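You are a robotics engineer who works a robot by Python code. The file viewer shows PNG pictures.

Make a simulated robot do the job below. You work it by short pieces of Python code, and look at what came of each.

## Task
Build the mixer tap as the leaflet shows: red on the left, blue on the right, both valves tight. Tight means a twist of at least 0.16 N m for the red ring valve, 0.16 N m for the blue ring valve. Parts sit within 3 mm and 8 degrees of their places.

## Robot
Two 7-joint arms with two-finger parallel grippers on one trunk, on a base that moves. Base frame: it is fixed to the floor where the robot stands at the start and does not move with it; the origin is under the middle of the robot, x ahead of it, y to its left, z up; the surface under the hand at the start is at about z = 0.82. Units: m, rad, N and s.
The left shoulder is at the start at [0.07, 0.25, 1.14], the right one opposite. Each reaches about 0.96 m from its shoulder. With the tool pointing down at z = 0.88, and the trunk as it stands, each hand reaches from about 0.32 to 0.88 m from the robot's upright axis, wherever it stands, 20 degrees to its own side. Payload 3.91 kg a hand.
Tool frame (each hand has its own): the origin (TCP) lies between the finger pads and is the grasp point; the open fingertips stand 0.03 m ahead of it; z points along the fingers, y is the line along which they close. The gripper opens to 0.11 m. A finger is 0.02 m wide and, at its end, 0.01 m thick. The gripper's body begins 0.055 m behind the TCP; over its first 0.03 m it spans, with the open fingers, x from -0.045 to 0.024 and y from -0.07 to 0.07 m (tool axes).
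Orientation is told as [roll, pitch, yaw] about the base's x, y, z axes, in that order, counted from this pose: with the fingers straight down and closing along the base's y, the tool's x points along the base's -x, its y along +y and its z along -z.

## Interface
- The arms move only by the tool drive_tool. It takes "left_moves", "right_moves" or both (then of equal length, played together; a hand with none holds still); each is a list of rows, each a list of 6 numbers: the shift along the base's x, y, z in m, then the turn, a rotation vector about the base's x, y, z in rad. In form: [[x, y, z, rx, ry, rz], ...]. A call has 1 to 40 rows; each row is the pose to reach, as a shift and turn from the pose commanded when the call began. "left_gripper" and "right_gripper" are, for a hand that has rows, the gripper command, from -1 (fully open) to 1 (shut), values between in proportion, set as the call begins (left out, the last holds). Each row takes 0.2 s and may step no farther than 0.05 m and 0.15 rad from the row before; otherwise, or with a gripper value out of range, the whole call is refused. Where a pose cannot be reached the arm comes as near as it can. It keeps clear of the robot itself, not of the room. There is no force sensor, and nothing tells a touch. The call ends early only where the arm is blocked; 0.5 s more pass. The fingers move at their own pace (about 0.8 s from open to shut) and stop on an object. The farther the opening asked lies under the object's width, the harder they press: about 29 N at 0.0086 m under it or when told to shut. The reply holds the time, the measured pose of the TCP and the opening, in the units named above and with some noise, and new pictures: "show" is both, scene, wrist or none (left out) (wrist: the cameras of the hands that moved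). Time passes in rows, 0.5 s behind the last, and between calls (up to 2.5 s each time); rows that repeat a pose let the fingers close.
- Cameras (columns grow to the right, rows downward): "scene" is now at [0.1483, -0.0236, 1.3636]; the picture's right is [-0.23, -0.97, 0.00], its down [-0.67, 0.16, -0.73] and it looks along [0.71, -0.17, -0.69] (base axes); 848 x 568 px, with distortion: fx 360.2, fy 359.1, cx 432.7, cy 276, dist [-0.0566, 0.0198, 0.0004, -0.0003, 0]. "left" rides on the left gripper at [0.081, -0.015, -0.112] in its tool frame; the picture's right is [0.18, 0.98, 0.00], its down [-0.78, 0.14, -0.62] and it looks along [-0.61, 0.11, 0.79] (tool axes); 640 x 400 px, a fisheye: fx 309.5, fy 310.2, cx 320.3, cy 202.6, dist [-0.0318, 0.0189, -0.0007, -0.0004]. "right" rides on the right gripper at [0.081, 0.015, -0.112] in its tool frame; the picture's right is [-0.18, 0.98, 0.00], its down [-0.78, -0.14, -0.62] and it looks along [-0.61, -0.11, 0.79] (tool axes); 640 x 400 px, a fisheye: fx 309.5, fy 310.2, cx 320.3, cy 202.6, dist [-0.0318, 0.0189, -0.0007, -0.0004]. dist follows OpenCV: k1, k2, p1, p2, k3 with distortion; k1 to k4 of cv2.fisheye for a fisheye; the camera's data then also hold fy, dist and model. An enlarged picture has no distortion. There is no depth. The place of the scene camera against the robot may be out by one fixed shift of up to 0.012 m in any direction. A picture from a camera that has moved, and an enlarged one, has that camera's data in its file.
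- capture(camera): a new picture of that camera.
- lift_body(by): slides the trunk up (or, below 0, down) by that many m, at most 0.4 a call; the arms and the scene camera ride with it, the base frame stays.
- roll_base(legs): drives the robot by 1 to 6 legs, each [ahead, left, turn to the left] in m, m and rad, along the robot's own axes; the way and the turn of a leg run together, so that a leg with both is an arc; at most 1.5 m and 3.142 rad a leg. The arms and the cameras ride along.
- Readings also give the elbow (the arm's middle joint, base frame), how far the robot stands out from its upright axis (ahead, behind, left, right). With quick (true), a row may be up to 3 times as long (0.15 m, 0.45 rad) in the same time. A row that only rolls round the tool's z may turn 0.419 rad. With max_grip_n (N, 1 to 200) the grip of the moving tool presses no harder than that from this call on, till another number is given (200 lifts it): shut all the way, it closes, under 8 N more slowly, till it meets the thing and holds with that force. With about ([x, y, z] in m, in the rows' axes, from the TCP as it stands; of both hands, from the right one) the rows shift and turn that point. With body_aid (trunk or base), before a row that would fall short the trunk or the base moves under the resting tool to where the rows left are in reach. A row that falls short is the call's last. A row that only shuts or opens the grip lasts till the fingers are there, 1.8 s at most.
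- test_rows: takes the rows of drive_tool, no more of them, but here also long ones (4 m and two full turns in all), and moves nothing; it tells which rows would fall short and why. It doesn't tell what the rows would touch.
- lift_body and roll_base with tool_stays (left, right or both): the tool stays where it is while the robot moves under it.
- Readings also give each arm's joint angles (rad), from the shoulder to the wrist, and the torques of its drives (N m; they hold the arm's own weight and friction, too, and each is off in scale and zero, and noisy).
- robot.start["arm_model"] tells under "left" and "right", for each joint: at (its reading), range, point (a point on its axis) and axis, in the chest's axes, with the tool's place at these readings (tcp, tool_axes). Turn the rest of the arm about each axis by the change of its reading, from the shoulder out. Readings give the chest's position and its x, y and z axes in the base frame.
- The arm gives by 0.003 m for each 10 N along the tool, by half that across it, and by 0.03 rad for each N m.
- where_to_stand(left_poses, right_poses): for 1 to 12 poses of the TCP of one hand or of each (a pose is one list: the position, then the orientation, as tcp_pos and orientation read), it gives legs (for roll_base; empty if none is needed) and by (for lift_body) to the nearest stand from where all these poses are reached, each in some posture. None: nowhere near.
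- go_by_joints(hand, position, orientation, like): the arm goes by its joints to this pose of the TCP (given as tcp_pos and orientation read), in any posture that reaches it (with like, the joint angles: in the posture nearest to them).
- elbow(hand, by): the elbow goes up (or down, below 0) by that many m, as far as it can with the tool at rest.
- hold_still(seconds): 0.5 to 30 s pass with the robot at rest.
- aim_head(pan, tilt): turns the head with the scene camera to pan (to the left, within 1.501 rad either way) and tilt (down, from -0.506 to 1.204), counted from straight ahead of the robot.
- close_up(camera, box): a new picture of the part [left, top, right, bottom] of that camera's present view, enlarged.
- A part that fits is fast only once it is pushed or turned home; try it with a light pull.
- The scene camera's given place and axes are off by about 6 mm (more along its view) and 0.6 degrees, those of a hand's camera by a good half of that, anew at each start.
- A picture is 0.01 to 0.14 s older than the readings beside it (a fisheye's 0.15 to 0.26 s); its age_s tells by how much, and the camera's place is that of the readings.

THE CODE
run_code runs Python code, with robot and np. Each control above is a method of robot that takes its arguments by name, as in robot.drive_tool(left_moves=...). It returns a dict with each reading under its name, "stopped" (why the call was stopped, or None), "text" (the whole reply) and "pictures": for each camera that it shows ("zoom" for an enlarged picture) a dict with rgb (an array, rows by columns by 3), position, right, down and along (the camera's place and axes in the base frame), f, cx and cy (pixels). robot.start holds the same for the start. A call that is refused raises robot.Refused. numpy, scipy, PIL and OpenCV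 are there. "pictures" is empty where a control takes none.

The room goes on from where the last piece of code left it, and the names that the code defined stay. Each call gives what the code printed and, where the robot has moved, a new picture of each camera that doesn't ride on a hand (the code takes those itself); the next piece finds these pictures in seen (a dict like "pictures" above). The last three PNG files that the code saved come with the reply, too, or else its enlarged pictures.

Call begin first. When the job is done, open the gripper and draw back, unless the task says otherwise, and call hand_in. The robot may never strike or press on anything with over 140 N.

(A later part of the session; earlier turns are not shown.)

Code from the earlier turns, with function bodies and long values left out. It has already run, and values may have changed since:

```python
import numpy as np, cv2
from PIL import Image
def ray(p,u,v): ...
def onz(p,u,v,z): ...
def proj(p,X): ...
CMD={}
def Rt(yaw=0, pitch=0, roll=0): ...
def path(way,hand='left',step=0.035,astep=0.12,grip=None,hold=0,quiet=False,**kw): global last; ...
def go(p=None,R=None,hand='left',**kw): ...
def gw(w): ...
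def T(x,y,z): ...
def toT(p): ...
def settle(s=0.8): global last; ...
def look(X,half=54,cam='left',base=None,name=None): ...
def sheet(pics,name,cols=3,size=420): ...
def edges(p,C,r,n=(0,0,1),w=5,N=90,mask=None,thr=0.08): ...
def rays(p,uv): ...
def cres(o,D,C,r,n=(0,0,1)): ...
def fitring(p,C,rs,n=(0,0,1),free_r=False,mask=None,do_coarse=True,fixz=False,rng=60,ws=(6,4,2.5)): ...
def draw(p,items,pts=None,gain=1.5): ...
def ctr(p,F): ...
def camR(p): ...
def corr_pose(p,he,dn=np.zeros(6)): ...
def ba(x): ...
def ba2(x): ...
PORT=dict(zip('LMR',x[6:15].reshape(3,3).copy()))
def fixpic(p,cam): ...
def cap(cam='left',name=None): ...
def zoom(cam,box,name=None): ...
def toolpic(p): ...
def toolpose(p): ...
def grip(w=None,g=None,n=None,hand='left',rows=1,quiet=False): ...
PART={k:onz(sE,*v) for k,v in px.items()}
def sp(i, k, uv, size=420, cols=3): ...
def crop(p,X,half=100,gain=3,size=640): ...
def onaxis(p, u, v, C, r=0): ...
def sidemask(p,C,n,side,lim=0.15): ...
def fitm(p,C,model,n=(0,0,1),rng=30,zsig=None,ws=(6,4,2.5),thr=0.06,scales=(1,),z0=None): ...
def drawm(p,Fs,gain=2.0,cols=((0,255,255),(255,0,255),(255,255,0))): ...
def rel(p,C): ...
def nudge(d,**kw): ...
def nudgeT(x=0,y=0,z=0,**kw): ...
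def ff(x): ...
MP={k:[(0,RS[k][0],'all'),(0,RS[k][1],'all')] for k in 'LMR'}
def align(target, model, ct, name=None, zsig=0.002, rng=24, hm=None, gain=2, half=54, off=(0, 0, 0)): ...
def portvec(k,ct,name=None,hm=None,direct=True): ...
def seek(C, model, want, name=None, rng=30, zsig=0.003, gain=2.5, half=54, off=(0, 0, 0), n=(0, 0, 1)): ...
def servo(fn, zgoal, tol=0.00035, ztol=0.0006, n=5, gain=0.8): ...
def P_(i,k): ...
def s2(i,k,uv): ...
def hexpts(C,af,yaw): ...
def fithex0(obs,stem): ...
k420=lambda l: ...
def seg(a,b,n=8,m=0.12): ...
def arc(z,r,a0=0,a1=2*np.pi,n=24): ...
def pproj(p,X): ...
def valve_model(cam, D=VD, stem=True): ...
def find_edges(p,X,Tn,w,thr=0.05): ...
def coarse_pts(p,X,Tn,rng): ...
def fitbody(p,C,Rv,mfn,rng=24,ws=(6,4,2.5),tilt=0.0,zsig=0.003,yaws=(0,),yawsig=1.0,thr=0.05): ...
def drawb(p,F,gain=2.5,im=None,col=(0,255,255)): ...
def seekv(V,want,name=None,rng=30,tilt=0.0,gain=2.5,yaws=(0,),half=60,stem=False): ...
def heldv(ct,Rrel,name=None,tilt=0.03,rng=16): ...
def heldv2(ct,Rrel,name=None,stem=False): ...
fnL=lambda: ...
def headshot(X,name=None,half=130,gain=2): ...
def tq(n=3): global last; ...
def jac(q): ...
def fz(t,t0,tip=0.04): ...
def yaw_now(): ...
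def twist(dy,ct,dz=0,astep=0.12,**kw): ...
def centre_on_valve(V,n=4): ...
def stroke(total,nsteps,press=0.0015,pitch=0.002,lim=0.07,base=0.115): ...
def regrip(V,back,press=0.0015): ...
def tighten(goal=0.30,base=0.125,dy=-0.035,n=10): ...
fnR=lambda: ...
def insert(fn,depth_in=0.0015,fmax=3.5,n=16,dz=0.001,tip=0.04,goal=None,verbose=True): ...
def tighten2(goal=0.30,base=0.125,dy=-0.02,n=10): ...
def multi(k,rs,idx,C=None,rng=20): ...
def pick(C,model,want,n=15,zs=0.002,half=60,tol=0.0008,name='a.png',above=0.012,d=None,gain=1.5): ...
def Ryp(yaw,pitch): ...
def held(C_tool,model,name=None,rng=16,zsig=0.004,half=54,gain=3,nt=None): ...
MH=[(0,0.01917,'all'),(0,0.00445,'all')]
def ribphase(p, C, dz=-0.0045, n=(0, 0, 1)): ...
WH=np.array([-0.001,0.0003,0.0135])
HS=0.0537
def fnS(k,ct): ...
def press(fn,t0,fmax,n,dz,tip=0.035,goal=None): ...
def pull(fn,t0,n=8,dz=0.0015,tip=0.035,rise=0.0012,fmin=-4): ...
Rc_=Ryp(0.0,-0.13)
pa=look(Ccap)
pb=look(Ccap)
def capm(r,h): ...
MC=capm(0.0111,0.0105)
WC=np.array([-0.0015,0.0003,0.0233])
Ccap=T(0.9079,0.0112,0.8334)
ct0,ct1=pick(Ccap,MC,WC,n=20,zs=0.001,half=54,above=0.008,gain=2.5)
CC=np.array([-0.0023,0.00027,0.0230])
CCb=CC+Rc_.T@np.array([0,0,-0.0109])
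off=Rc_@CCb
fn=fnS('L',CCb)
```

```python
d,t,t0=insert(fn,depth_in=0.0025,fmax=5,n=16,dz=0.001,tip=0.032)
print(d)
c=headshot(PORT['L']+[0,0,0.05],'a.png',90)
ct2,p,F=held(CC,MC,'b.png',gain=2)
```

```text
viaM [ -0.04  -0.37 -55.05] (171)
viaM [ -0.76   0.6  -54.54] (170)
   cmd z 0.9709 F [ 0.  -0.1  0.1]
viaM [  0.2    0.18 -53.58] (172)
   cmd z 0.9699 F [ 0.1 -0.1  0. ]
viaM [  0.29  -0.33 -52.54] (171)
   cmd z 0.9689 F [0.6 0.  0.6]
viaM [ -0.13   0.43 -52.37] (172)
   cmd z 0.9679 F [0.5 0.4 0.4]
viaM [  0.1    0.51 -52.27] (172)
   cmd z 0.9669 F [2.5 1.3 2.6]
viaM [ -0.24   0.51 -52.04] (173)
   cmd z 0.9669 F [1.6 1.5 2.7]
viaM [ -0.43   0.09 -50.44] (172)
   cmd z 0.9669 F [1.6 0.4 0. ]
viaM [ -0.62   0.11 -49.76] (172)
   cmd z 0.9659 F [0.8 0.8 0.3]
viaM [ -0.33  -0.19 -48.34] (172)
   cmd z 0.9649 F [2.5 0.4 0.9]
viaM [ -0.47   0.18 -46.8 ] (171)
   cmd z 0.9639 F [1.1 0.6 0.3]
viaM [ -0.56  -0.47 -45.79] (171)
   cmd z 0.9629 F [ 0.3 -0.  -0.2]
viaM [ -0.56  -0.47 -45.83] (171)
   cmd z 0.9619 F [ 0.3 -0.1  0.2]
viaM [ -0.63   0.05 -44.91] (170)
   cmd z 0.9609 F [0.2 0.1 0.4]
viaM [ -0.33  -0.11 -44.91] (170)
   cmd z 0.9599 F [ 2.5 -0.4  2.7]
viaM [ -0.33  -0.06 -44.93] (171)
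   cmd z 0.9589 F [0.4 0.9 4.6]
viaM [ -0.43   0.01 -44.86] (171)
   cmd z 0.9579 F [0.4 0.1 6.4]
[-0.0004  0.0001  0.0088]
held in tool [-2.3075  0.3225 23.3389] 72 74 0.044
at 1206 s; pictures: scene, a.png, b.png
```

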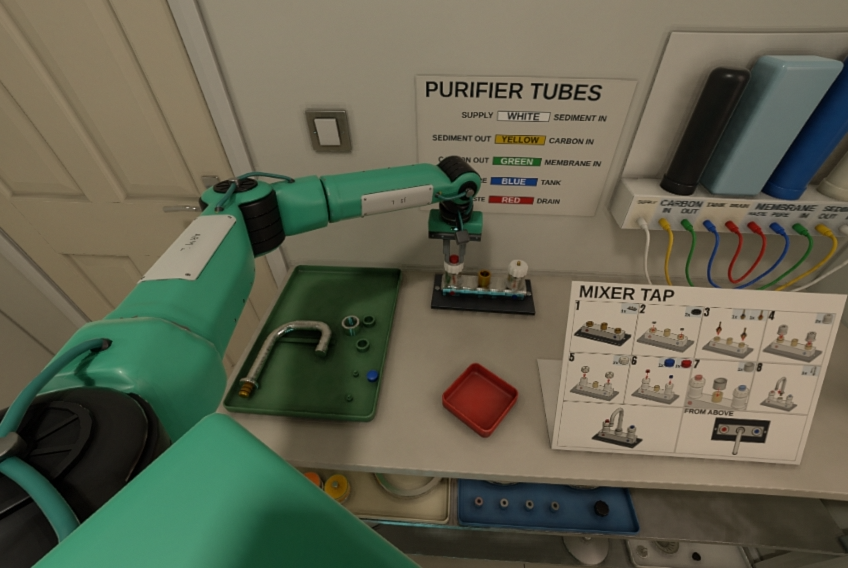

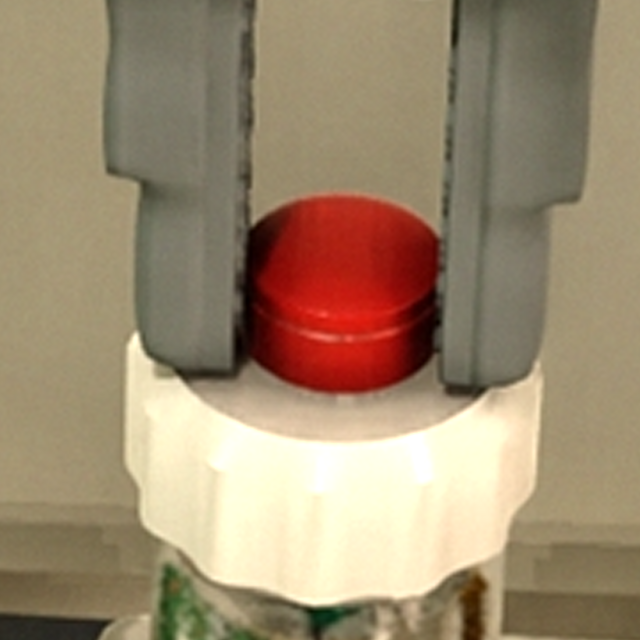

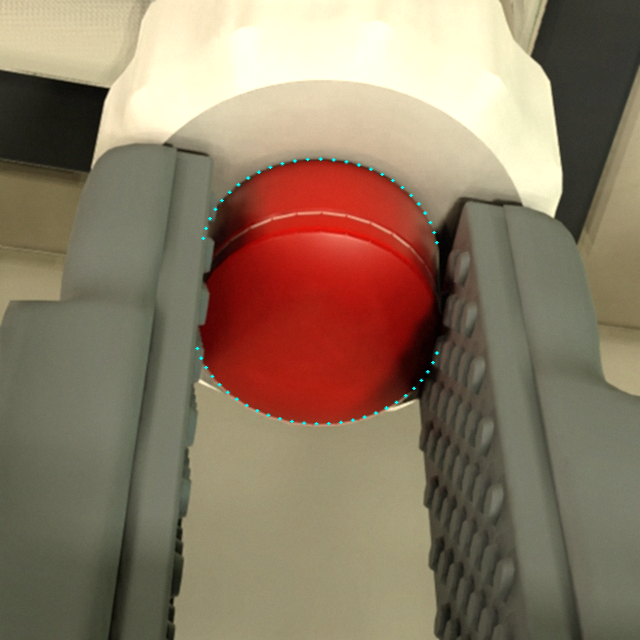

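```python
d,t=press(fn,t0,15,6,0.0012,tip=0.032)
ct2,p,F=held(CC,MC)
d,f=pull(fn,t0,n=10,tip=0.032)
ct2,p,F=held(CC,MC,'b.png',gain=2)
c=headshot(PORT['L']+[0,0,0.05],'a.png',90)
```

```text
viaM [ -0.45  -0.   -44.87] (172)
viaM [ -0.67  -0.09 -44.86] (174)
   cmd z 0.9567 F [2.5 1.9 8.3]
viaM [ -0.87  -0.09 -44.95] (173)
   cmd z 0.9555 F [3.  0.9 9.6]
viaM [ -0.97  -0.15 -44.89] (172)
   cmd z 0.9543 F [ 3.1  0.9 11.2]
viaM [ -1.    -0.05 -44.69] (173)
   cmd z 0.9531 F [ 0.   1.6 14.6]
viaM [ -1.04  -0.05 -44.46] (175)
   cmd z 0.9519 F [-0.2  1.9 14.7]
viaM [ -0.88   0.12 -43.61] (174)
   cmd z 0.9507 F [-0.3  2.  15.7]
held in tool [-2.3881  0.3386 22.3624] 74 78 0.044
viaM [ -0.86   0.11 -43.63] (175)
viaM [ -0.92   0.02 -43.59] (175)
   F [-2.3  0.3 14.7]
viaM [ -0.94  -0.01 -43.51] (173)
   F [-2.1  0.1 12.5]
viaM [ -0.81   0.   -43.43] (173)
   F [0.  0.5 9.2]
viaM [ -0.76  -0.   -43.35] (174)
   F [0.5 0.2 6.2]
viaM [ -1.14  -0.03 -43.76] (171)
   F [ 1.4 -0.   5. ]
viaM [ -1.15  -0.08 -43.88] (171)
   F [ 0.9 -0.8  2.7]
viaM [ -1.03   0.06 -43.9 ] (172)
   F [ 0.3 -1.8  0.3]
viaM [ -0.88  -0.17 -44.03] (171)
   F [-0.7 -2.4 -5.2]
held in tool [-2.4164  0.2283 21.7492] 73 76 0.068
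at 1226 s; pictures: scene, b.png, a.png
```

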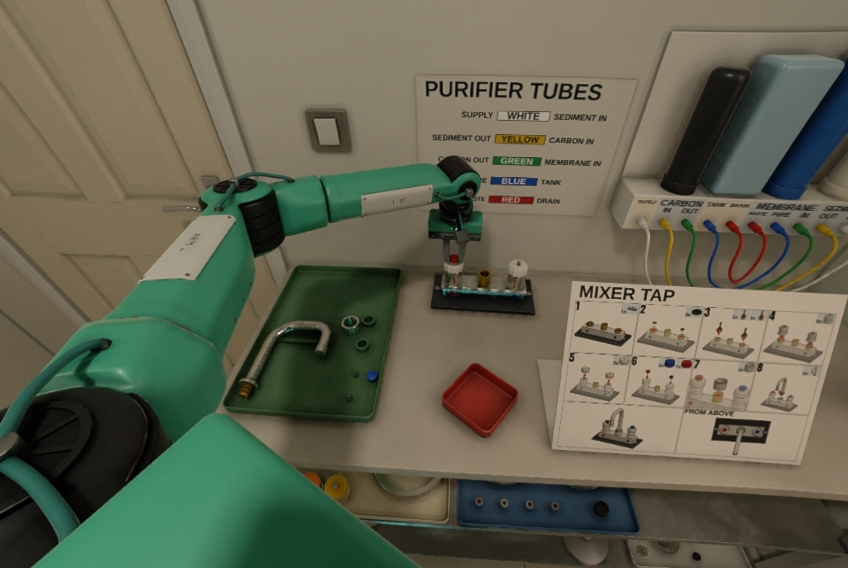

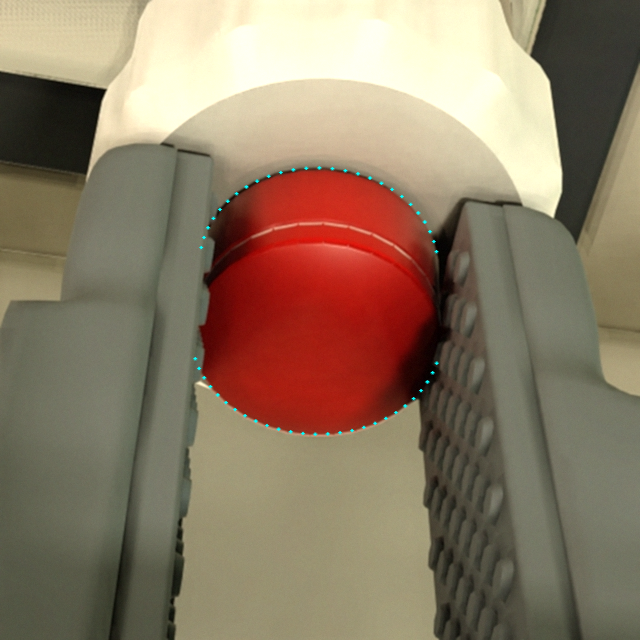

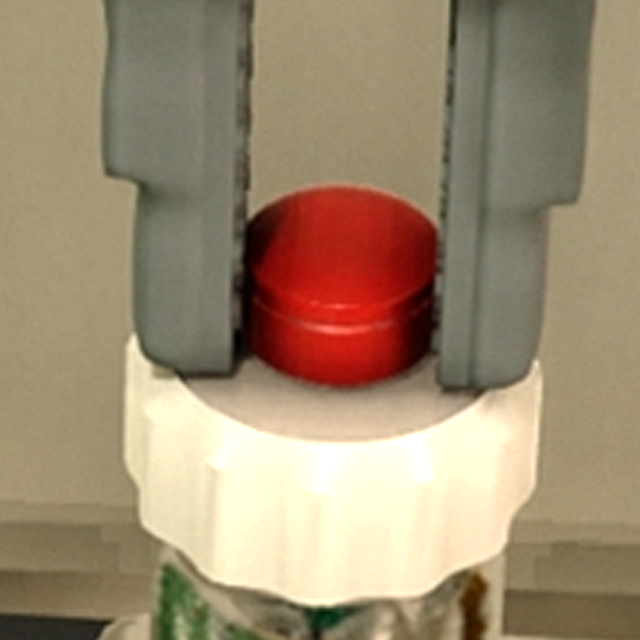

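```python
nudge([0,0,-0.002],quiet=True); t=tq(2); d=fn(); print(fz(t,t0,0.032))
c1=headshot(PORT['L']+[0,0,0.05],None,90)
grip(0.040); settle()
c2=headshot(PORT['L']+[0,0,0.05],None,90)
nudge([0,0,0.03],step=0.01); settle()
def capcheck(k,name=None):
    b=cap(); p=look(PORT[k]+[0,0,0.048],base=b,half=60)
    Fh=fitm(p,PORT[k]+[0,0,0.0452],[(0,0.01917,(-0.3,1))],rng=20,zsig=0.002)
    Fc=fitm(p,Fh['C']+[0,0,0.0109],MC,rng=14,zsig=0.002)
    # height of the cap if it is on the handle's axis
    o,dd=ray(p,*proj(p,Fc['C'])); hz=onaxis(p,*proj(p,Fc['C']),Fh['C'])-Fh['C'][2]
    print('handle',toT(Fh['C']),Fh['inl'],'cap-handle',np.round(toT(Fc['C']-Fh['C'])*1000,2),Fc['inl'],'height on axis',round(hz*1000,2))
    im=drawm(p,[Fh,Fc],1.6)
    if name: Image.fromarray(im).save(name)
    return im
im=capcheck('L','b.png')
sheet([c1,c2],'a.png',cols=2,size=640)
```

```text
viaM [ -0.83  -0.24 -43.96] (172)
[-1.2  0.3 -2.8]
left t=1227.7 pos=[ 0.8174 -0.3861  0.9616] err_mm=[1.2 1.9 0.9] rerr=[ 0.003  0.005 -0.001] w=0.0399 q=[1.403, 0.778, -1.504, 1.332, -1.787, 1.426, -2.126] tq=[33.66, 2.41, 7.82, 0.13, -0.3, 0.03, 0.13] chest_z=1.2309 
left t=1229.5 pos=[ 0.8162 -0.3882  0.9907] err_mm=[-0.  -0.2  0. ] rerr=[ 0.003  0.005 -0.001] w=0.0399 q=[1.442, 0.785, -1.491, 1.349, -1.77, 1.473, -2.122] tq=[34.43, 1.55, 8.11, -0.19, -0.28, 0.14, 0.18] chest_z=1.2308 
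handle [ 0.8766 -0.2398  0.9271] 40 cap-handle [ 0.72 -0.36 10.74] 78 height on axis 11.76
at 1230 s; pictures: scene, b.png, a.png
```

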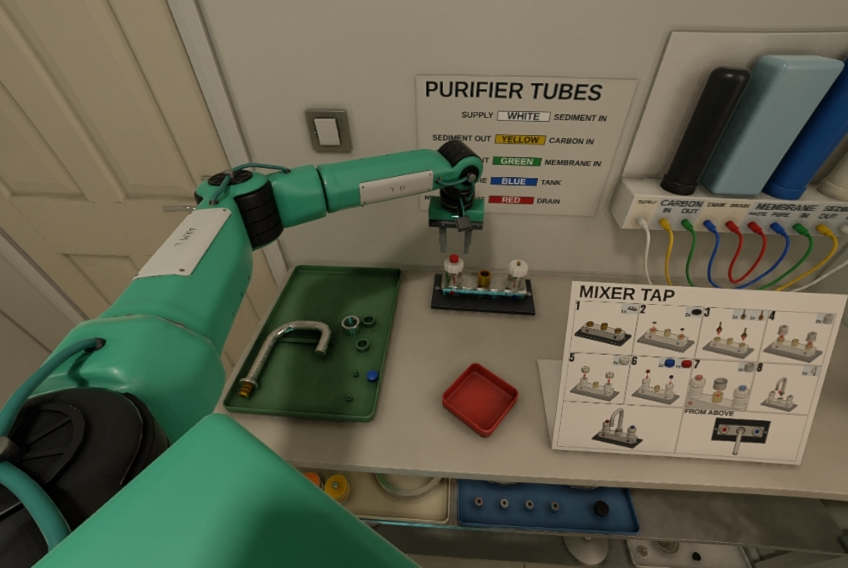

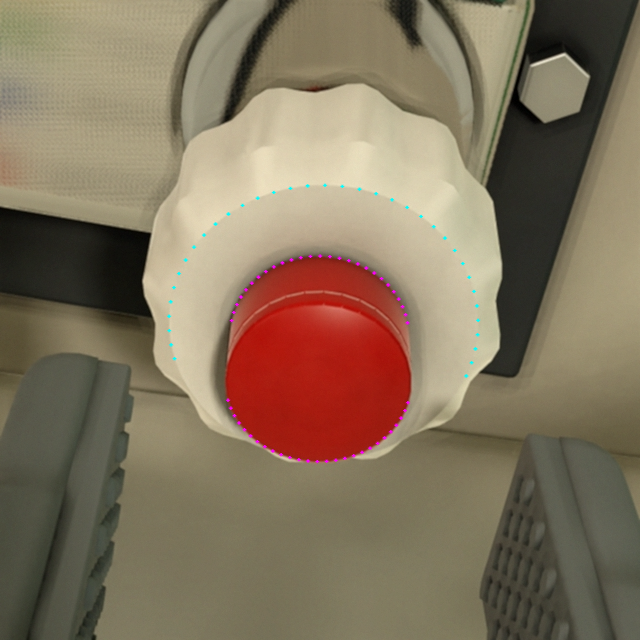

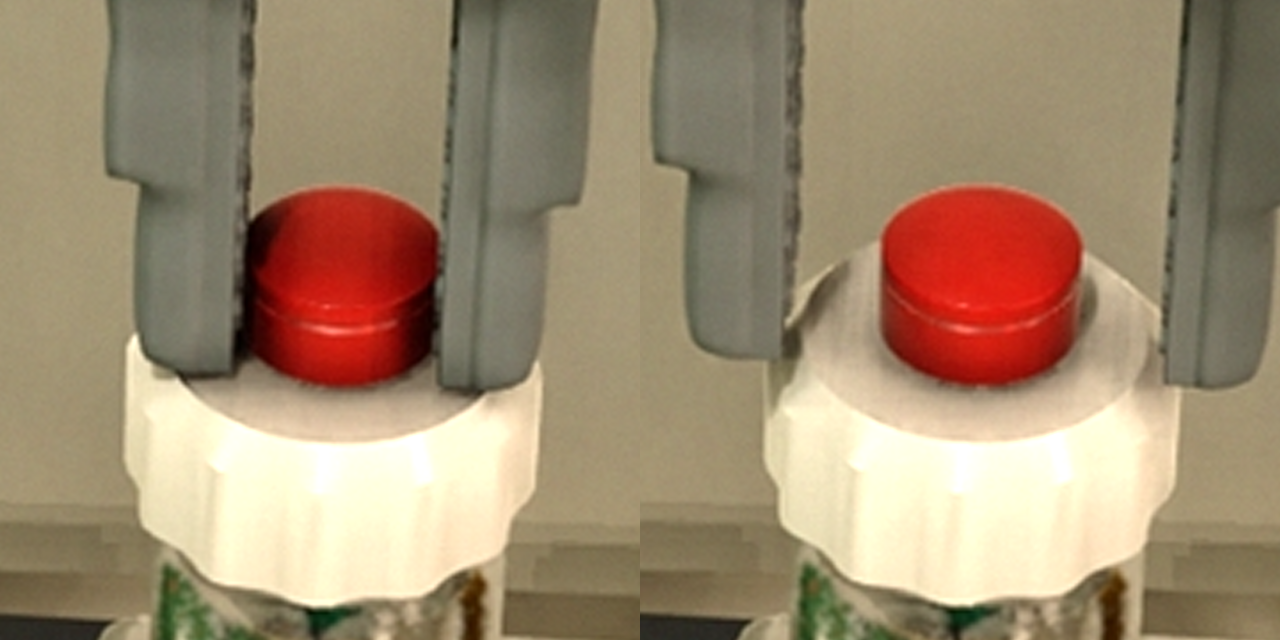

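```python
HT=0.0452
CF=np.array([-0.001,0.0003,0.0309])
path([(CMD['left'][0]+[0,0,0.015],None),(PORT['R']+[0,0,HT+0.06],Rt(0))],grip=gw(0.016)); settle()
go(PORT['R']+[0,0,HT+0.031+0.012]); settle()
fn=lambda:portvec('R',CF,direct=False)+[0,0,HT]
d=servo(fn,0.002,n=3,gain=0.6,tol=0.001,ztol=0.001)
t0=tq()
d,t=press(fn,t0,30,14,0.002,tip=0.03)
c=headshot(PORT['R']+[0,0,0.04],'a.png',110)
go(PORT['R']+[0,0,HT+0.031+0.004],step=0.006); grip(0.058); settle()
d,F,p=seek(PORT['R']+[0,0,HT],MH,WH,gain=1.5,half=70)
nudge(d,step=0.008); settle()
d=servo(lambda:seek(PORT['R']+[0,0,HT],MH,WH,half=70)[0],0,tol=0.0007,ztol=0.0015,gain=0.5,n=3)
t0=tq(); grip(g=1,n=25); settle(1.2)
fn=fnS('R',WH+[0,0,0.0241]); d,f=pull(fn,t0,n=4)
```

```text
left t=1232.0 pos=[ 0.7953 -0.5331  0.9828] err_mm=[-0.8  2.9 -4.2] rerr=[ 0.001 -0.    -0.   ] w=0.0157 q=[1.452, 0.387, -1.473, 0.897, -1.691, 1.539, -2.183] tq=[42.01, -0.07, 6.07, 0.55, -0.08, 0.2, 0.2] chest_z=1.2316 
left t=1233.5 pos=[ 0.7967 -0.5355  0.967 ] err_mm=[ 0.6  0.5 -3. ] rerr=[ 0.001  0.002 -0.002] w=0.0157 q=[1.433, 0.375, -1.478, 0.873, -1.696, 1.518, -2.196] tq=[41.76, 0.76, 6.17, 0.6, -0.23, 0.07, 0.22] chest_z=1.2319 
viaM [ -2.72  -1.6  -53.5 ] (175)
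viaM [  1.47   1.07 -48.86] (177)
viaM [  0.43   0.05 -47.14] (176)
left t=1236.9 pos=[ 0.7934 -0.5361  0.9597] err_mm=[-0.7  0.5 -3. ] rerr=[ 0.001 -0.    -0.002] w=0.0157 q=[1.424, 0.375, -1.482, 0.88, -1.7, 1.51, -2.189] tq=[41.18, 0.28, 6.37, 0.19, -0.18, 0.12, 0.13] chest_z=1.2318 
viaM [  0.42   0.08 -47.17] (176)
viaM [  0.49   0.8  -45.74] (178)
   cmd z 0.9607 F [-0.  0.  0.]
viaM [ -0.02   0.6  -44.21] (178)
   cmd z 0.9587 F [-0.   0.1  0. ]
viaM [ -0.04   0.8  -44.27] (178)
   cmd z 0.9567 F [0.8 0.5 2.8]
viaM [ -0.11   0.68 -43.98] (178)
   cmd z 0.9547 F [ 1.2 -0.5  6.9]
viaM [ -0.13   0.68 -43.97] (178)
   cmd z 0.9527 F [ 1.1  0.  10.9]
viaM [ -0.12   0.69 -43.97] (178)
   cmd z 0.9507 F [ 1.1  0.3 12.8]
viaM [ -0.1    0.67 -43.96] (178)
   cmd z 0.9487 F [-1.7  1.  16.7]
viaM [ -0.12   0.65 -43.94] (178)
   cmd z 0.9467 F [-1.8  1.6 20.5]
viaM [ -0.17   0.66 -43.94] (178)
   cmd z 0.9447 F [ 0.5  2.  24.8]
viaM [ -0.15   0.66 -43.93] (178)
   cmd z 0.9427 F [-1.8  2.6 28.5]
viaM [ -0.21   0.7  -43.96] (178)
   cmd z 0.9407 F [ 1.1  1.5 32.2]
left t=1257.0 pos=[ 0.7978 -0.5331  0.9629] err_mm=[1.7 2.9 0.9] rerr=[ 0.001 -0.    -0.002] w=0.0157 q=[1.428, 0.374, -1.482, 0.866, -1.698, 1.511, -2.201] tq=[40.57, 0.16, 6.19, -0.06, -0.23, 0.06, 0.15] chest_z=1.2315 
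left t=1257.5 pos=[ 0.798  -0.5336  0.9628] err_mm=[1.9 2.4 0.8] rerr=[ 0.003  0.001 -0.002] w=0.0579 q=[1.428, 0.37, -1.482, 0.862, -1.698, 1.511, -2.201] tq=[40.46, -0.31, 6.16, -0.11, -0.14, 0.11, 0.12] chest_z=1.2316 
part T [ 0.8774 -0.3895  0.9269] inl 134 144 0.065 in tool [ 0.62 -0.9  34.74]
left t=1259.3 pos=[ 0.7955 -0.5379  0.9405] err_mm=[ 1.2 -1.  -0.3] rerr=[ 0.003  0.001 -0.002] w=0.0579 q=[1.401, 0.36, -1.489, 0.846, -1.705, 1.482, -2.204] tq=[41.02, -0.07, 6.03, 0.23, -0.23, 0.11, 0.15] chest_z=1.2317 
part T [ 0.8783 -0.3887  0.9256] inl 125 138 0.062 in tool [-1.09  1.42 13.27]
part T [ 0.8773 -0.3905  0.927 ] inl 124 137 0.061 in tool [-2.25  0.62 13.23]
part T [ 0.8774 -0.3905  0.927 ] inl 122 142 0.053 in tool [-2.3   0.67 13.3 ]
part T [ 0.8783 -0.3905  0.9265] inl 126 141 0.061 in tool [-1.42 -0.06 13.15]
left t=1263.6 pos=[ 0.7945 -0.5363  0.9402] err_mm=[-1.2 -0.1 -0.9] rerr=[ 0.003  0.001 -0.002] w=0.0579 q=[1.401, 0.365, -1.489, 0.853, -1.705, 1.482, -2.203] tq=[40.59, -0.12, 6.33, 0.05, -0.18, 0.14, 0.12] chest_z=1.2316 
left t=1266.2 pos=[ 0.7943 -0.5367  0.94  ] err_mm=[-1.4 -0.5 -1.1] rerr=[-0.001  0.004 -0.004] w=0.044 q=[1.4, 0.365, -1.487, 0.853, -1.703, 1.478, -2.204] tq=[40.54, 0.35, 6.37, 0.68, -0.02, 0.04, 0.14] chest_z=1.2317 
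viaM [ -0.79  -0.15 -19.92] (176)
viaM [ -1.03  -0.51 -21.27] (177)
   F [-2.3 -1.4 -1.7]
at 1269 s; pictures: scene, a.png
```

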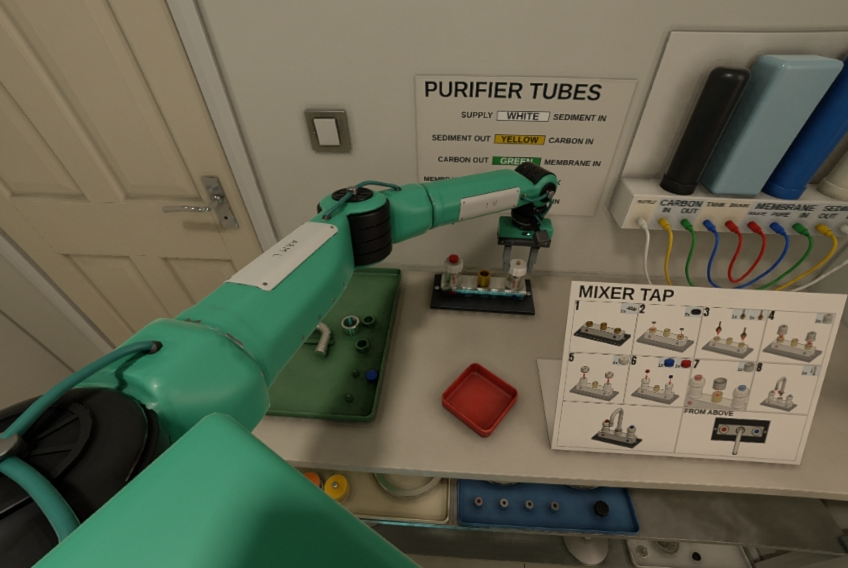

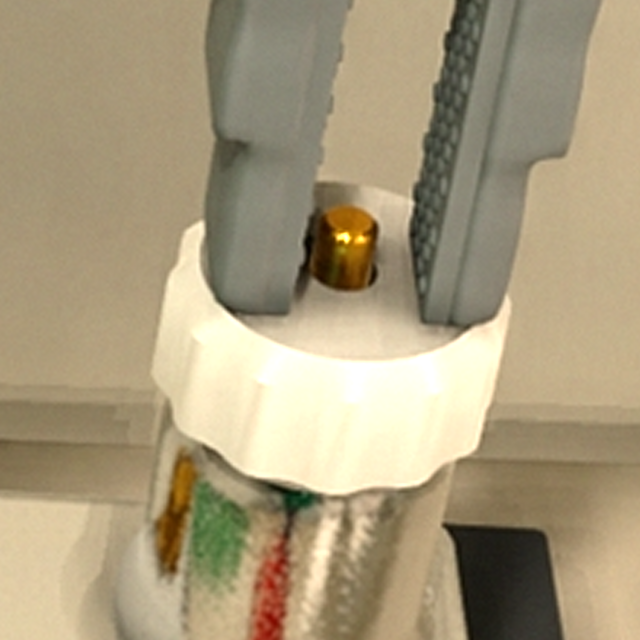

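```python
ct,p,F=held(WH,MH,half=70)
d,f=pull(fn,t0,n=3,rise=0.002)
ct,p,F=held(WH,MH,'a.png',half=70,gain=1.5)
d,t=press(fn,t0,3,8,0.0015)
nudge([0,0,0.001],quiet=True); grip(0.058); settle()
d,F,p=seek(PORT['R']+[0,0,HT],MH,WH,'b.png',gain=1.5,half=70); print(ribphase(p,F['C']))
nudge([0,0,0.06],step=0.015)
```

```text
held in tool [-1.4601  0.2994 12.6481] 127 148 0.066
viaM [ -1.03  -0.51 -21.27] (177)
viaM [ -0.58  -0.41 -23.2 ] (177)
   F [-2.4 -2.  -2.1]
viaM [ -0.73  -0.45 -23.72] (177)
   F [-2.5 -1.7 -2. ]
held in tool [-1.4586  0.3003 12.662 ] 127 139 0.057
viaM [ -0.74  -0.44 -23.83] (177)
viaM [ -0.85  -0.25 -23.23] (177)
   cmd z 0.9441 F [-2.7 -0.5  0.6]
viaM [ -0.8   -0.4  -22.66] (178)
   cmd z 0.9426 F [-2.7 -1.2  0.6]
viaM [ -0.74  -0.28 -20.76] (176)
   cmd z 0.9411 F [-0.2 -0.2 -0.4]
viaM [ -0.06  -0.66 -19.96] (177)
   cmd z 0.9396 F [0.6 0.1 2.4]
viaM [ -0.08  -0.67 -19.89] (176)
   cmd z 0.9381 F [0.5 0.4 2.8]
viaM [  0.07  -0.7  -20.05] (177)
   cmd z 0.9366 F [0.6 1.5 9.1]
left t=1282.5 pos=[ 0.7935 -0.5361  0.9374] err_mm=[-1.1  0.6 -0.2] rerr=[ 0.007  0.003 -0.004] w=0.0581 q=[1.398, 0.361, -1.491, 0.852, -1.707, 1.48, -2.203] tq=[41.44, 0.01, 6.37, -0.02, -0.15, 0.06, 0.09] chest_z=1.2319 
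part T [ 0.8781 -0.389   0.9275] inl 126 138 0.05 in tool [-1.75  0.86  9.95]
(np.float64(2.076331448234477), np.float64(0.866013576293719), np.float64(23.400000000000105))
left t=1284.5 pos=[ 0.7927 -0.5389  0.9977] err_mm=[-1.9 -2.2  0.1] rerr=[ 0.005  0.003 -0.002] w=0.0581 q=[1.473, 0.374, -1.473, 0.885, -1.681, 1.562, -2.185] tq=[41.06, -0.71, 6.34, -0.18, -0.13, 0.19, 0.11] chest_z=1.2319
at 1285 s; pictures: scene, a.png, b.png
```

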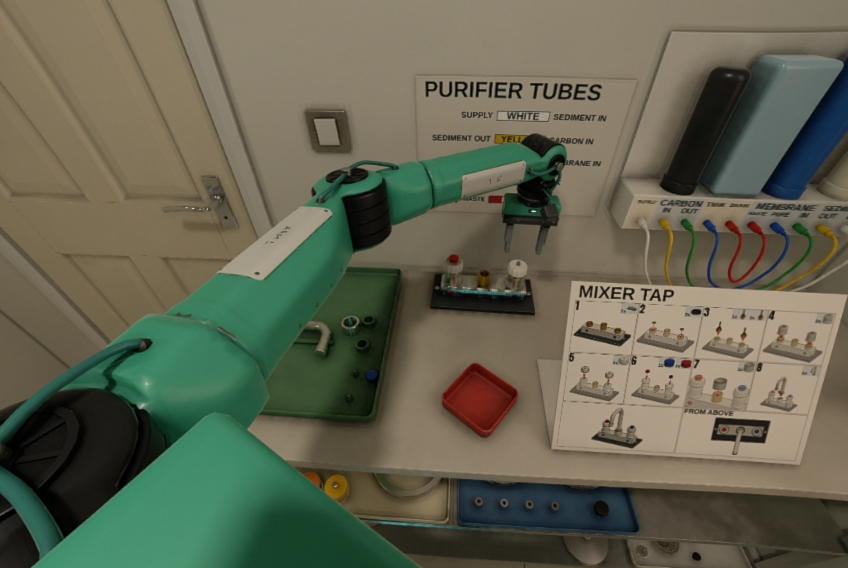

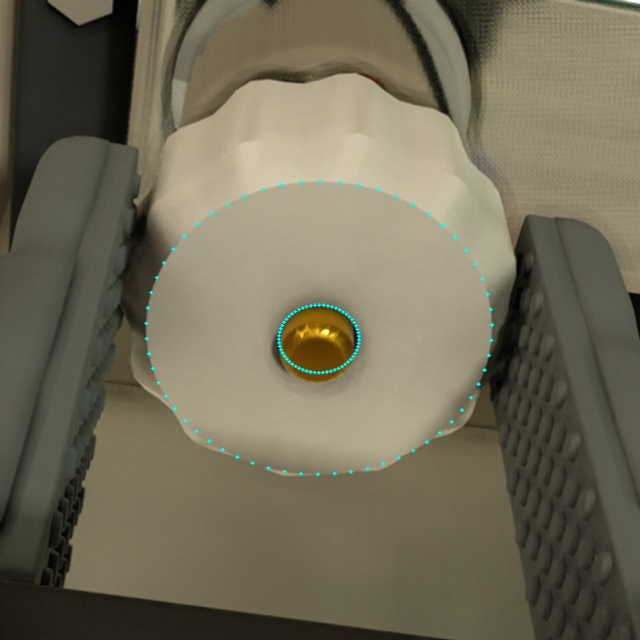

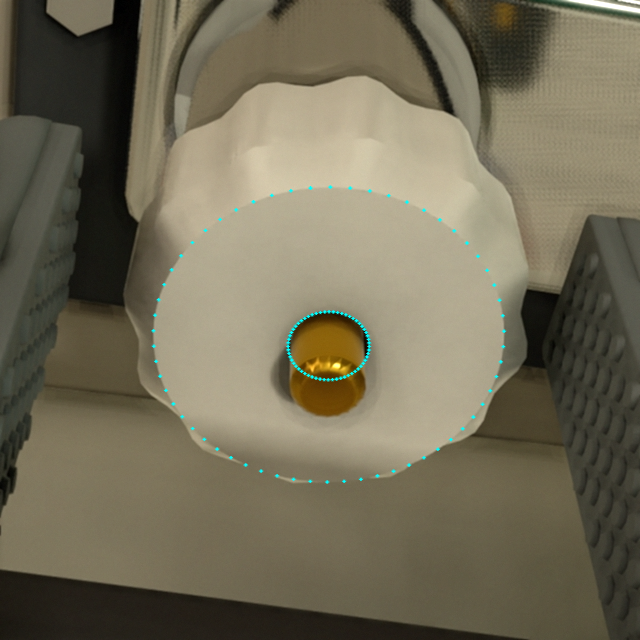

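```python
Ccap=T(0.612,-0.0935,0.8334)
path([(T(0.80,-0.36,1.01),None),(T(0.64,-0.12,0.98),Rt(1.57)),(Ccap+[0,0,0.10],None),(Ccap+[0,0,0.052],None)],grip=gw(0.036)); settle()
WC=np.array([-0.0012,0.0003,0.0228])
d,F,p=seek(Ccap,MC,WC,'a.png',zsig=0.001)
```

```text
left t=1289.9 pos=[ 0.5878 -0.1971  0.8849] err_mm=[ 1.2  0.8 -0.5] rerr=[-0.    -0.002 -0.005] w=0.0358 q=[1.136, 1.321, -1.567, 2.162, -1.904, 1.288, -0.236] tq=[15.89, 6.99, 6.97, 1.54, -0.1, 0.18, 0.15] chest_z=1.2342 
part T [ 0.6117 -0.0937  0.8328] inl 65 71 0.052 in tool [ 0.35  2.95 50.99]
at 1291 s; pictures: scene, a.png
```

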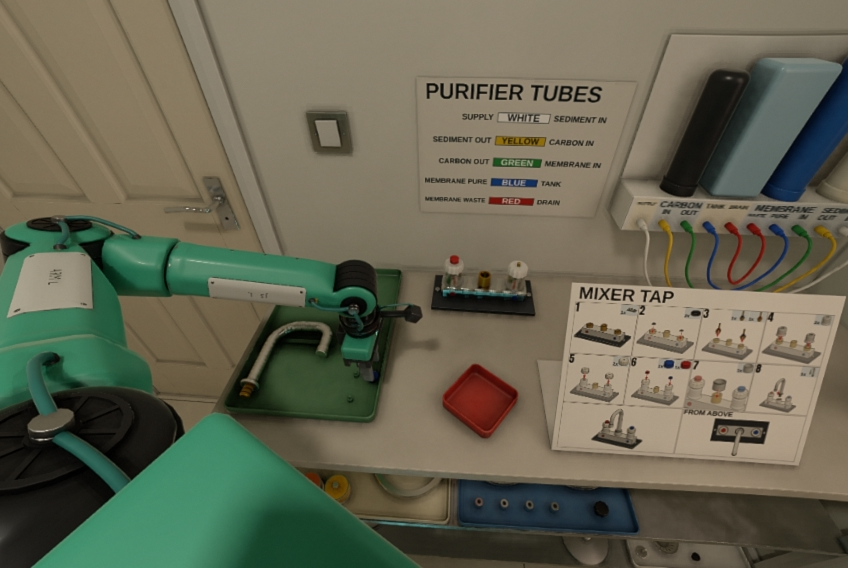

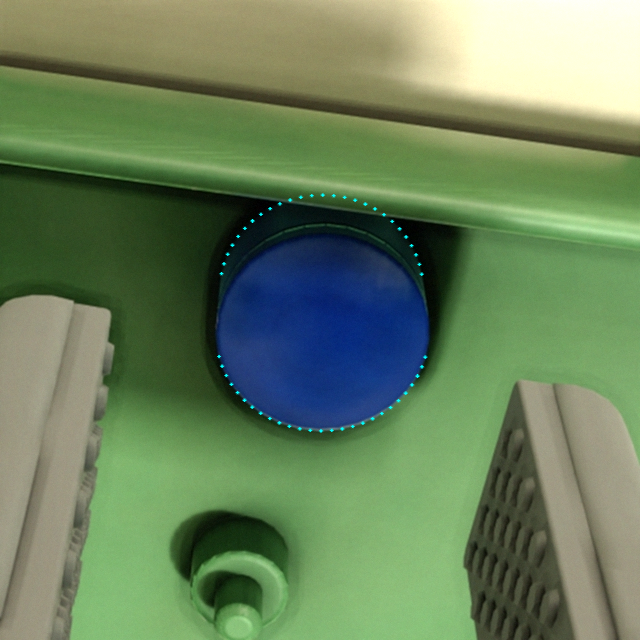

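```python
MC2=[(0,0.0111,'far'),(-0.0105,0.0111,(0.1,0.55))]
print('rim inner edge',toT(onz(p,320,205,0.839)))
ct0,ct1=pick(F['C'],MC2,WC,n=28,zs=0.0005,half=54,above=0.010,gain=2.5)
nudge([0,0,0.03],step=0.008); 
path([(CMD['left'][0]+[0,0,0.05],Rt(1.0)),(T(0.72,-0.2,0.98),Rt(0))]); settle()
ct2,p,F=held(ct1,MC,'b.png',gain=2.5)
```

```text
rim inner edge [ 0.6151 -0.1099  0.839 ]
part T [ 0.6117 -0.0936  0.8327] inl 52 54 0.049 in tool [ 0.3   2.92 51.13]
part T [ 0.6102 -0.0934  0.8328] inl 40 54 0.037 in tool [-2.81 -1.1  33.3 ]
part T [ 0.6117 -0.0928  0.8333] inl 46 46 0.042 in tool [-1.91  0.13 23.99]
part T [ 0.6121 -0.0931  0.8335] inl 45 45 0.023 in tool [-1.85  0.01 22.78]
left t=1295.2 pos=[ 0.5852 -0.2     0.8572] err_mm=[ 0.3 -2.2  1.2] rerr=[ 0.     0.    -0.005] w=0.0358 q=[1.087, 1.293, -1.587, 2.131, -1.957, 1.241, -0.22] tq=[16.63, 8.21, 6.65, 2.14, -0.2, 0.11, 0.15] chest_z=1.2343 
width 0.0204
held in tool [-3.0976  0.8862 24.2292] 37 39 0.091
left t=1298.5 pos=[ 0.5845 -0.199   0.885 ] err_mm=[-0.4 -1.2 -1. ] rerr=[ 0.     0.    -0.005] w=0.0204 q=[1.122, 1.318, -1.552, 2.169, -1.908, 1.295, -0.227] tq=[16.71, 7.94, 6.91, 1.91, -0.08, 0.08, 0.11] chest_z=1.2343 
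left t=1301.8 pos=[ 0.6762 -0.3216  0.9808] err_mm=[ 1.6 -0.1  0.8] rerr=[-0.    -0.002 -0.003] w=0.0204 q=[1.372, 1.018, -1.484, 1.847, -1.698, 1.518, -1.864] tq=[25.92, 1.84, 8.0, -0.02, -0.25, 0.01, 0.2] chest_z=1.237 
held in tool [-2.2063  0.3849 22.9174] 70 76 0.074
at 1303 s; pictures: scene, a.png, b.png
```

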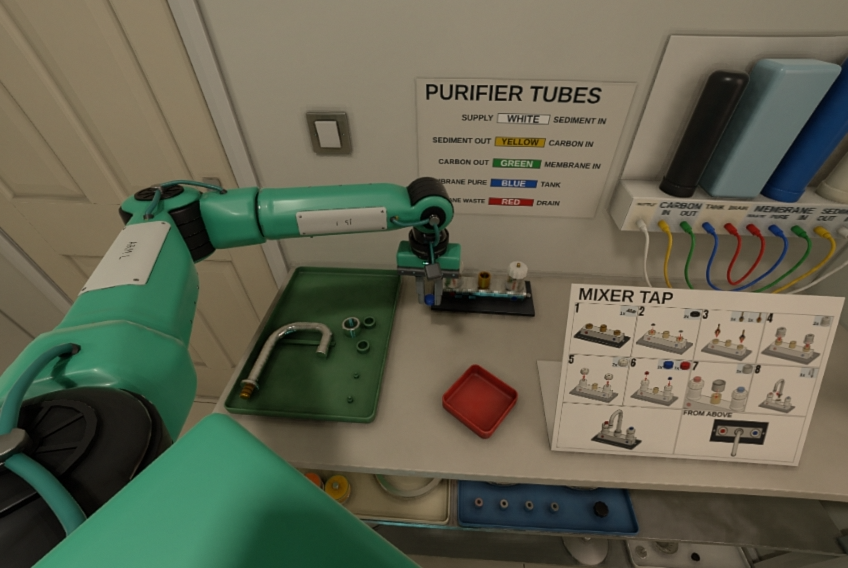

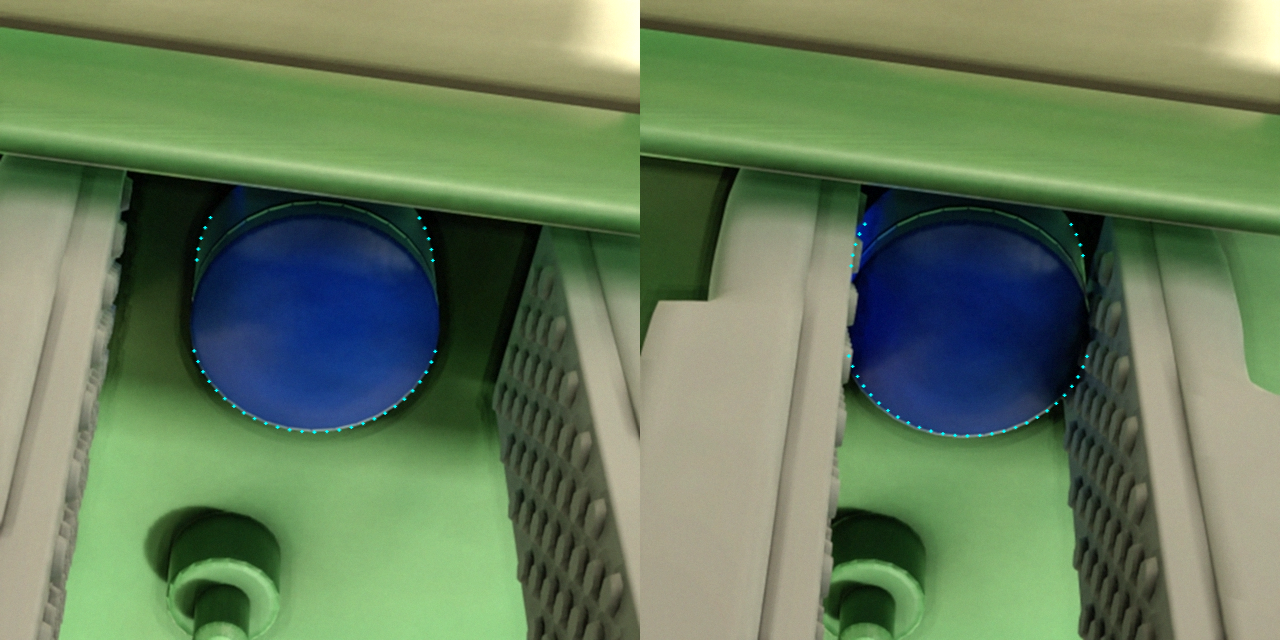

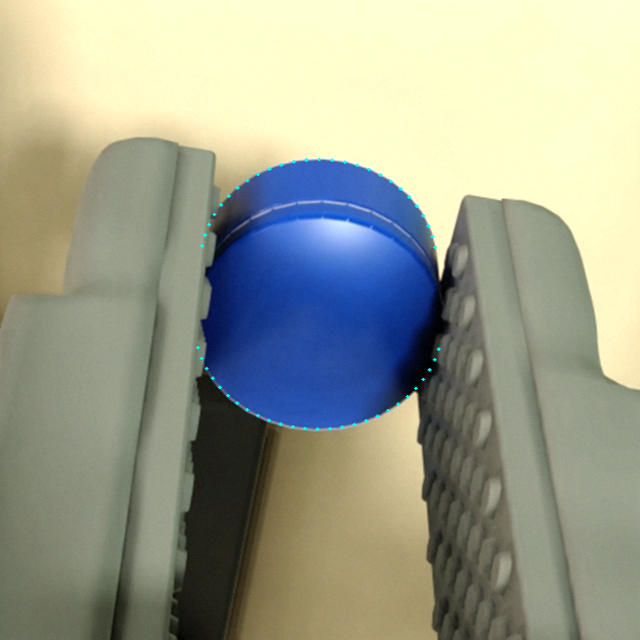

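```python
def fnT(k,ct,h,bias=(0,0,0)):
    def f():
        b=cap(); pm=look(PORT['M'],base=b); FM=fitm(pm,PORT['M'],MP['M'],rng=26,zsig=0.003)
        C=FM['C']+PORT[k]-PORT['M']+[0,0,h]+T(*bias); d=CMD['left'][1]@(rel(pm,C)-ct)
        print(f"d {np.round(toT(d)*1000,2)} ({FM['inl']})"); return d
    return f
CC=np.array([-0.0021,0.0003,0.0228]); CCb=CC+[0,0,0.0109]; off=Rt(0)@CCb
path([(T(0.80,-0.37,1.0),None),(PORT['R']+[0,0,HS+0.025]-off,None),(PORT['R']+[0,0,HS+0.012]-off,None)]); settle()
ct2,p,F=held(CC,MC,'b.png',gain=2)
fn=fnT('R',CCb,HS,(0.0004,0,0))
d=servo(fn,0.005,n=2,gain=0.6,tol=0.0008,ztol=0.0015)
d=servo(fn,0.002,n=5,gain=0.5,tol=0.0006,ztol=0.001)
d,t,t0=insert(fn,depth_in=0.0035,fmax=5,n=22,dz=0.001,tip=0.032)
c=headshot(PORT['R']+[0,0,0.05],'a.png',90)
ct2,p,F=held(CC,MC,'b.png',gain=2)
```

```text
left t=1305.7 pos=[ 0.7949 -0.5337  0.9836] err_mm=[1.  2.2 2.4] rerr=[ 0.001 -0.002 -0.003] w=0.0204 q=[1.443, 0.387, -1.471, 0.899, -1.7, 1.534, -2.183] tq=[41.44, 0.29, 6.69, 0.14, -0.07, 0.18, 0.13] chest_z=1.2364 
held in tool [-2.0654  0.3957 22.6502] 70 71 0.045
d [ -1.48  -2.93 -12.83] (175)
d [ 0.94  1.19 -4.5 ] (174)
d [ 0.07  1.33 -5.42] (175)
left t=1309.4 pos=[ 0.793 -0.537  0.975] err_mm=[0.3 1.  1.3] rerr=[ 0.001 -0.002 -0.003] w=0.0204 q=[1.435, 0.377, -1.473, 0.888, -1.702, 1.524, -2.182] tq=[41.06, 0.58, 6.42, 0.2, -0.2, 0.14, 0.14] chest_z=1.2364 
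d [ 0.07  1.34 -5.43] (175)
d [ 0.27  0.08 -1.67] (178)
left t=1310.8 pos=[ 0.7929 -0.5353  0.9714] err_mm=[0.1 2.  1.1] rerr=[ 0.001 -0.002 -0.003] w=0.0204 q=[1.429, 0.379, -1.475, 0.89, -1.703, 1.518, -2.182] tq=[41.03, -0.15, 6.32, 0.23, -0.12, 0.14, 0.16] chest_z=1.2364 
d [ 0.3   0.14 -1.72] (178)
d [-0.6   0.14 -0.38] (175)
   cmd z 0.9693 F [0. 0. 0.]
d [0.44 0.39 1.09] (177)
   cmd z 0.9683 F [ 0.1 -0.  -0.1]
d [-0.6  -0.29  2.08] (176)
   cmd z 0.9673 F [0.1 0.  0.1]
d [-0.12 -0.1   2.75] (175)
   cmd z 0.9663 F [1.8 0.5 2.2]
d [-0.51 -0.15  4.12] (176)
   cmd z 0.9663 F [2.2 0.7 0.7]
d [-0.48  0.2   4.17] (177)
   cmd z 0.9653 F [3.1 2.1 0.7]
d [-0.16 -0.11  4.86] (176)
   cmd z 0.9643 F [5.3 1.6 1.7]
d [-0.52  0.25  5.05] (175)
   cmd z 0.9633 F [3.  2.3 1. ]
d [-0.38 -0.04  6.32] (177)
   cmd z 0.9623 F [3.2 1.1 1.9]
d [-0.37 -0.17  7.93] (176)
   cmd z 0.9613 F [3.2 1.  1.8]
d [-0.66 -0.09  9.51] (177)
   cmd z 0.9603 F [1.2 0.7 0.7]
d [-0.64 -0.32  9.95] (176)
   cmd z 0.9593 F [ 0.6 -0.1  0.6]
d [-0.69 -0.31 10.27] (179)
   cmd z 0.9583 F [0.6 0.5 2.8]
d [-1.03 -0.06 10.29] (176)
   cmd z 0.9573 F [-1.1  0.7  5. ]
d [-0.93  0.06 10.29] (176)
   cmd z 0.9563 F [0.3 1.3 6.9]
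held in tool [-1.8164  0.3542 22.2458] 66 75 0.079
at 1334 s; pictures: scene, a.png, b.png
```

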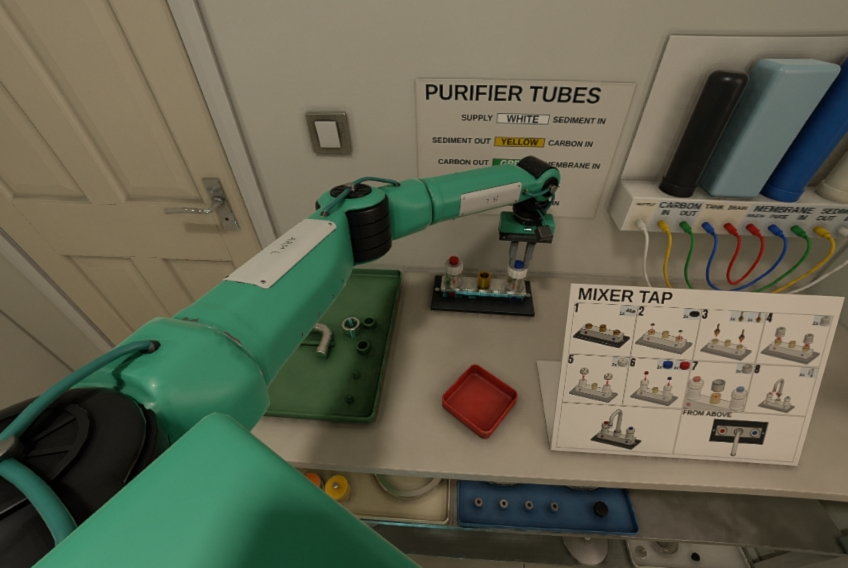

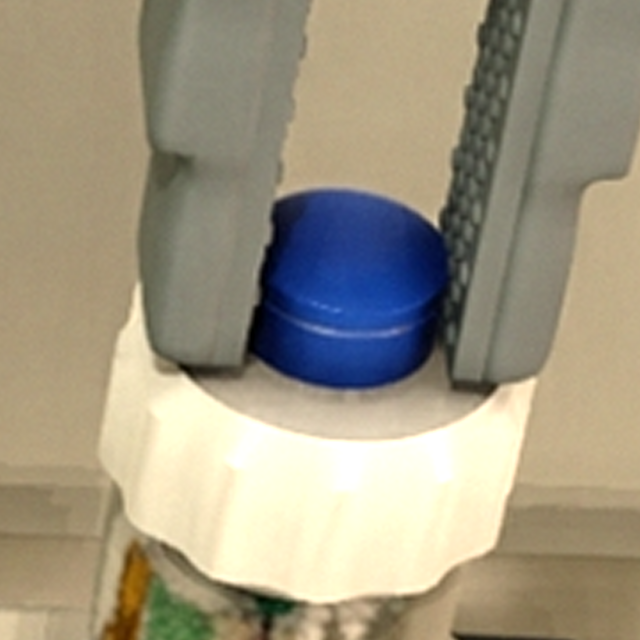

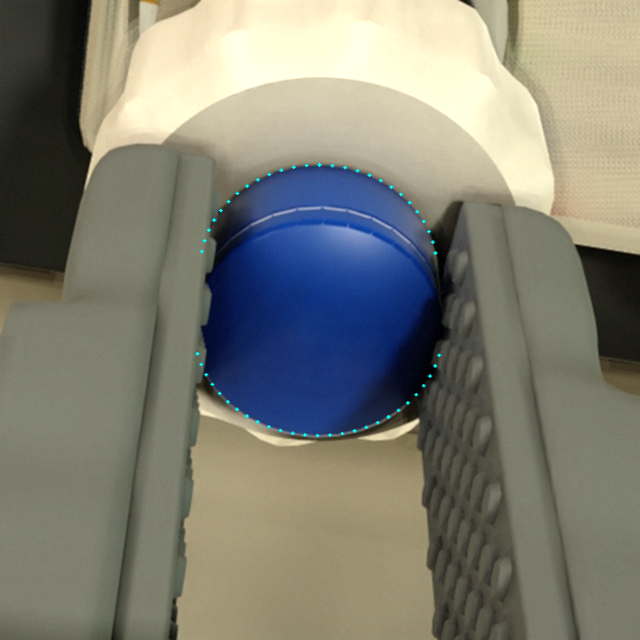

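```python
c0=headshot(PORT['R']+[0,0,0.05],None,90)
for k in (11,14,18):
    d,t=press(fn,t0,k,5,0.0012,tip=0.032); ct2,p,F=held(CC,MC)
c1=headshot(PORT['R']+[0,0,0.05],None,90)
d,f=pull(fn,t0,n=12,tip=0.032,rise=0.002,fmin=-4)
ct2,p,F=held(CC,MC,'b.png',gain=2)
c2=headshot(PORT['R']+[0,0,0.05],None,90)
sheet([c0,c1,c2],'a.png',size=600)
```

```text
d [-0.94  0.09 10.31] (176)
d [-0.86  0.01 10.3 ] (178)
   cmd z 0.9551 F [ 1.2 -0.3 10.7]
d [-0.88  0.04 10.07] (178)
   cmd z 0.9539 F [ 0.6  2.2 12.7]
held in tool [-1.8661  0.3232 22.3716] 61 70 0.063
d [-0.9   0.02 10.03] (178)
d [-0.93 -0.08 10.4 ] (179)
   cmd z 0.9527 F [ 1.1  1.3 14.6]
held in tool [-1.7954  0.3178 22.2714] 61 72 0.058
d [-0.97 -0.08 10.49] (178)
d [-1.07 -0.03 10.65] (178)
   cmd z 0.9515 F [ 0.5  2.7 16.5]
d [-0.94 -0.11 10.64] (179)
   cmd z 0.9503 F [ 3.6  1.5 16.6]
d [-0.95 -0.05 10.65] (179)
   cmd z 0.9491 F [ 3.7  1.3 20.8]
held in tool [-1.6987  0.3431 21.8713] 61 74 0.062
d [-0.95 -0.06 10.66] (179)
d [-0.99 -0.1  10.8 ] (178)
   F [ 3.4  1.1 16.5]
d [-0.91 -0.09 10.41] (179)
   F [ 4.1 -1.8 12.4]
d [-1.01 -0.14 10.86] (179)
   F [ 3.9 -0.2 10.8]
d [-1.01 -0.15 10.78] (178)
   F [ 3.7 -0.2  8.6]
d [-1.15 -0.27 10.56] (178)
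   F [ 3.8 -0.7  5.2]
d [-1.11 -0.24 10.61] (179)
   F [ 3.9 -1.1  5.3]
d [-1.15 -0.37  9.95] (177)
   F [ 4.  -1.5  1.5]
d [-1.14 -0.37  9.96] (177)
   F [ 3.6 -2.2 -1.1]
d [-1.19 -0.36  9.99] (176)
   F [ 1.1 -2.3 -3.5]
d [-1.21 -0.37 10.01] (175)
   F [ 1.1 -2.7 -7.2]
held in tool [-1.673   0.235  21.6522] 69 71 0.081
at 1360 s; pictures: scene, b.png, a.png
```

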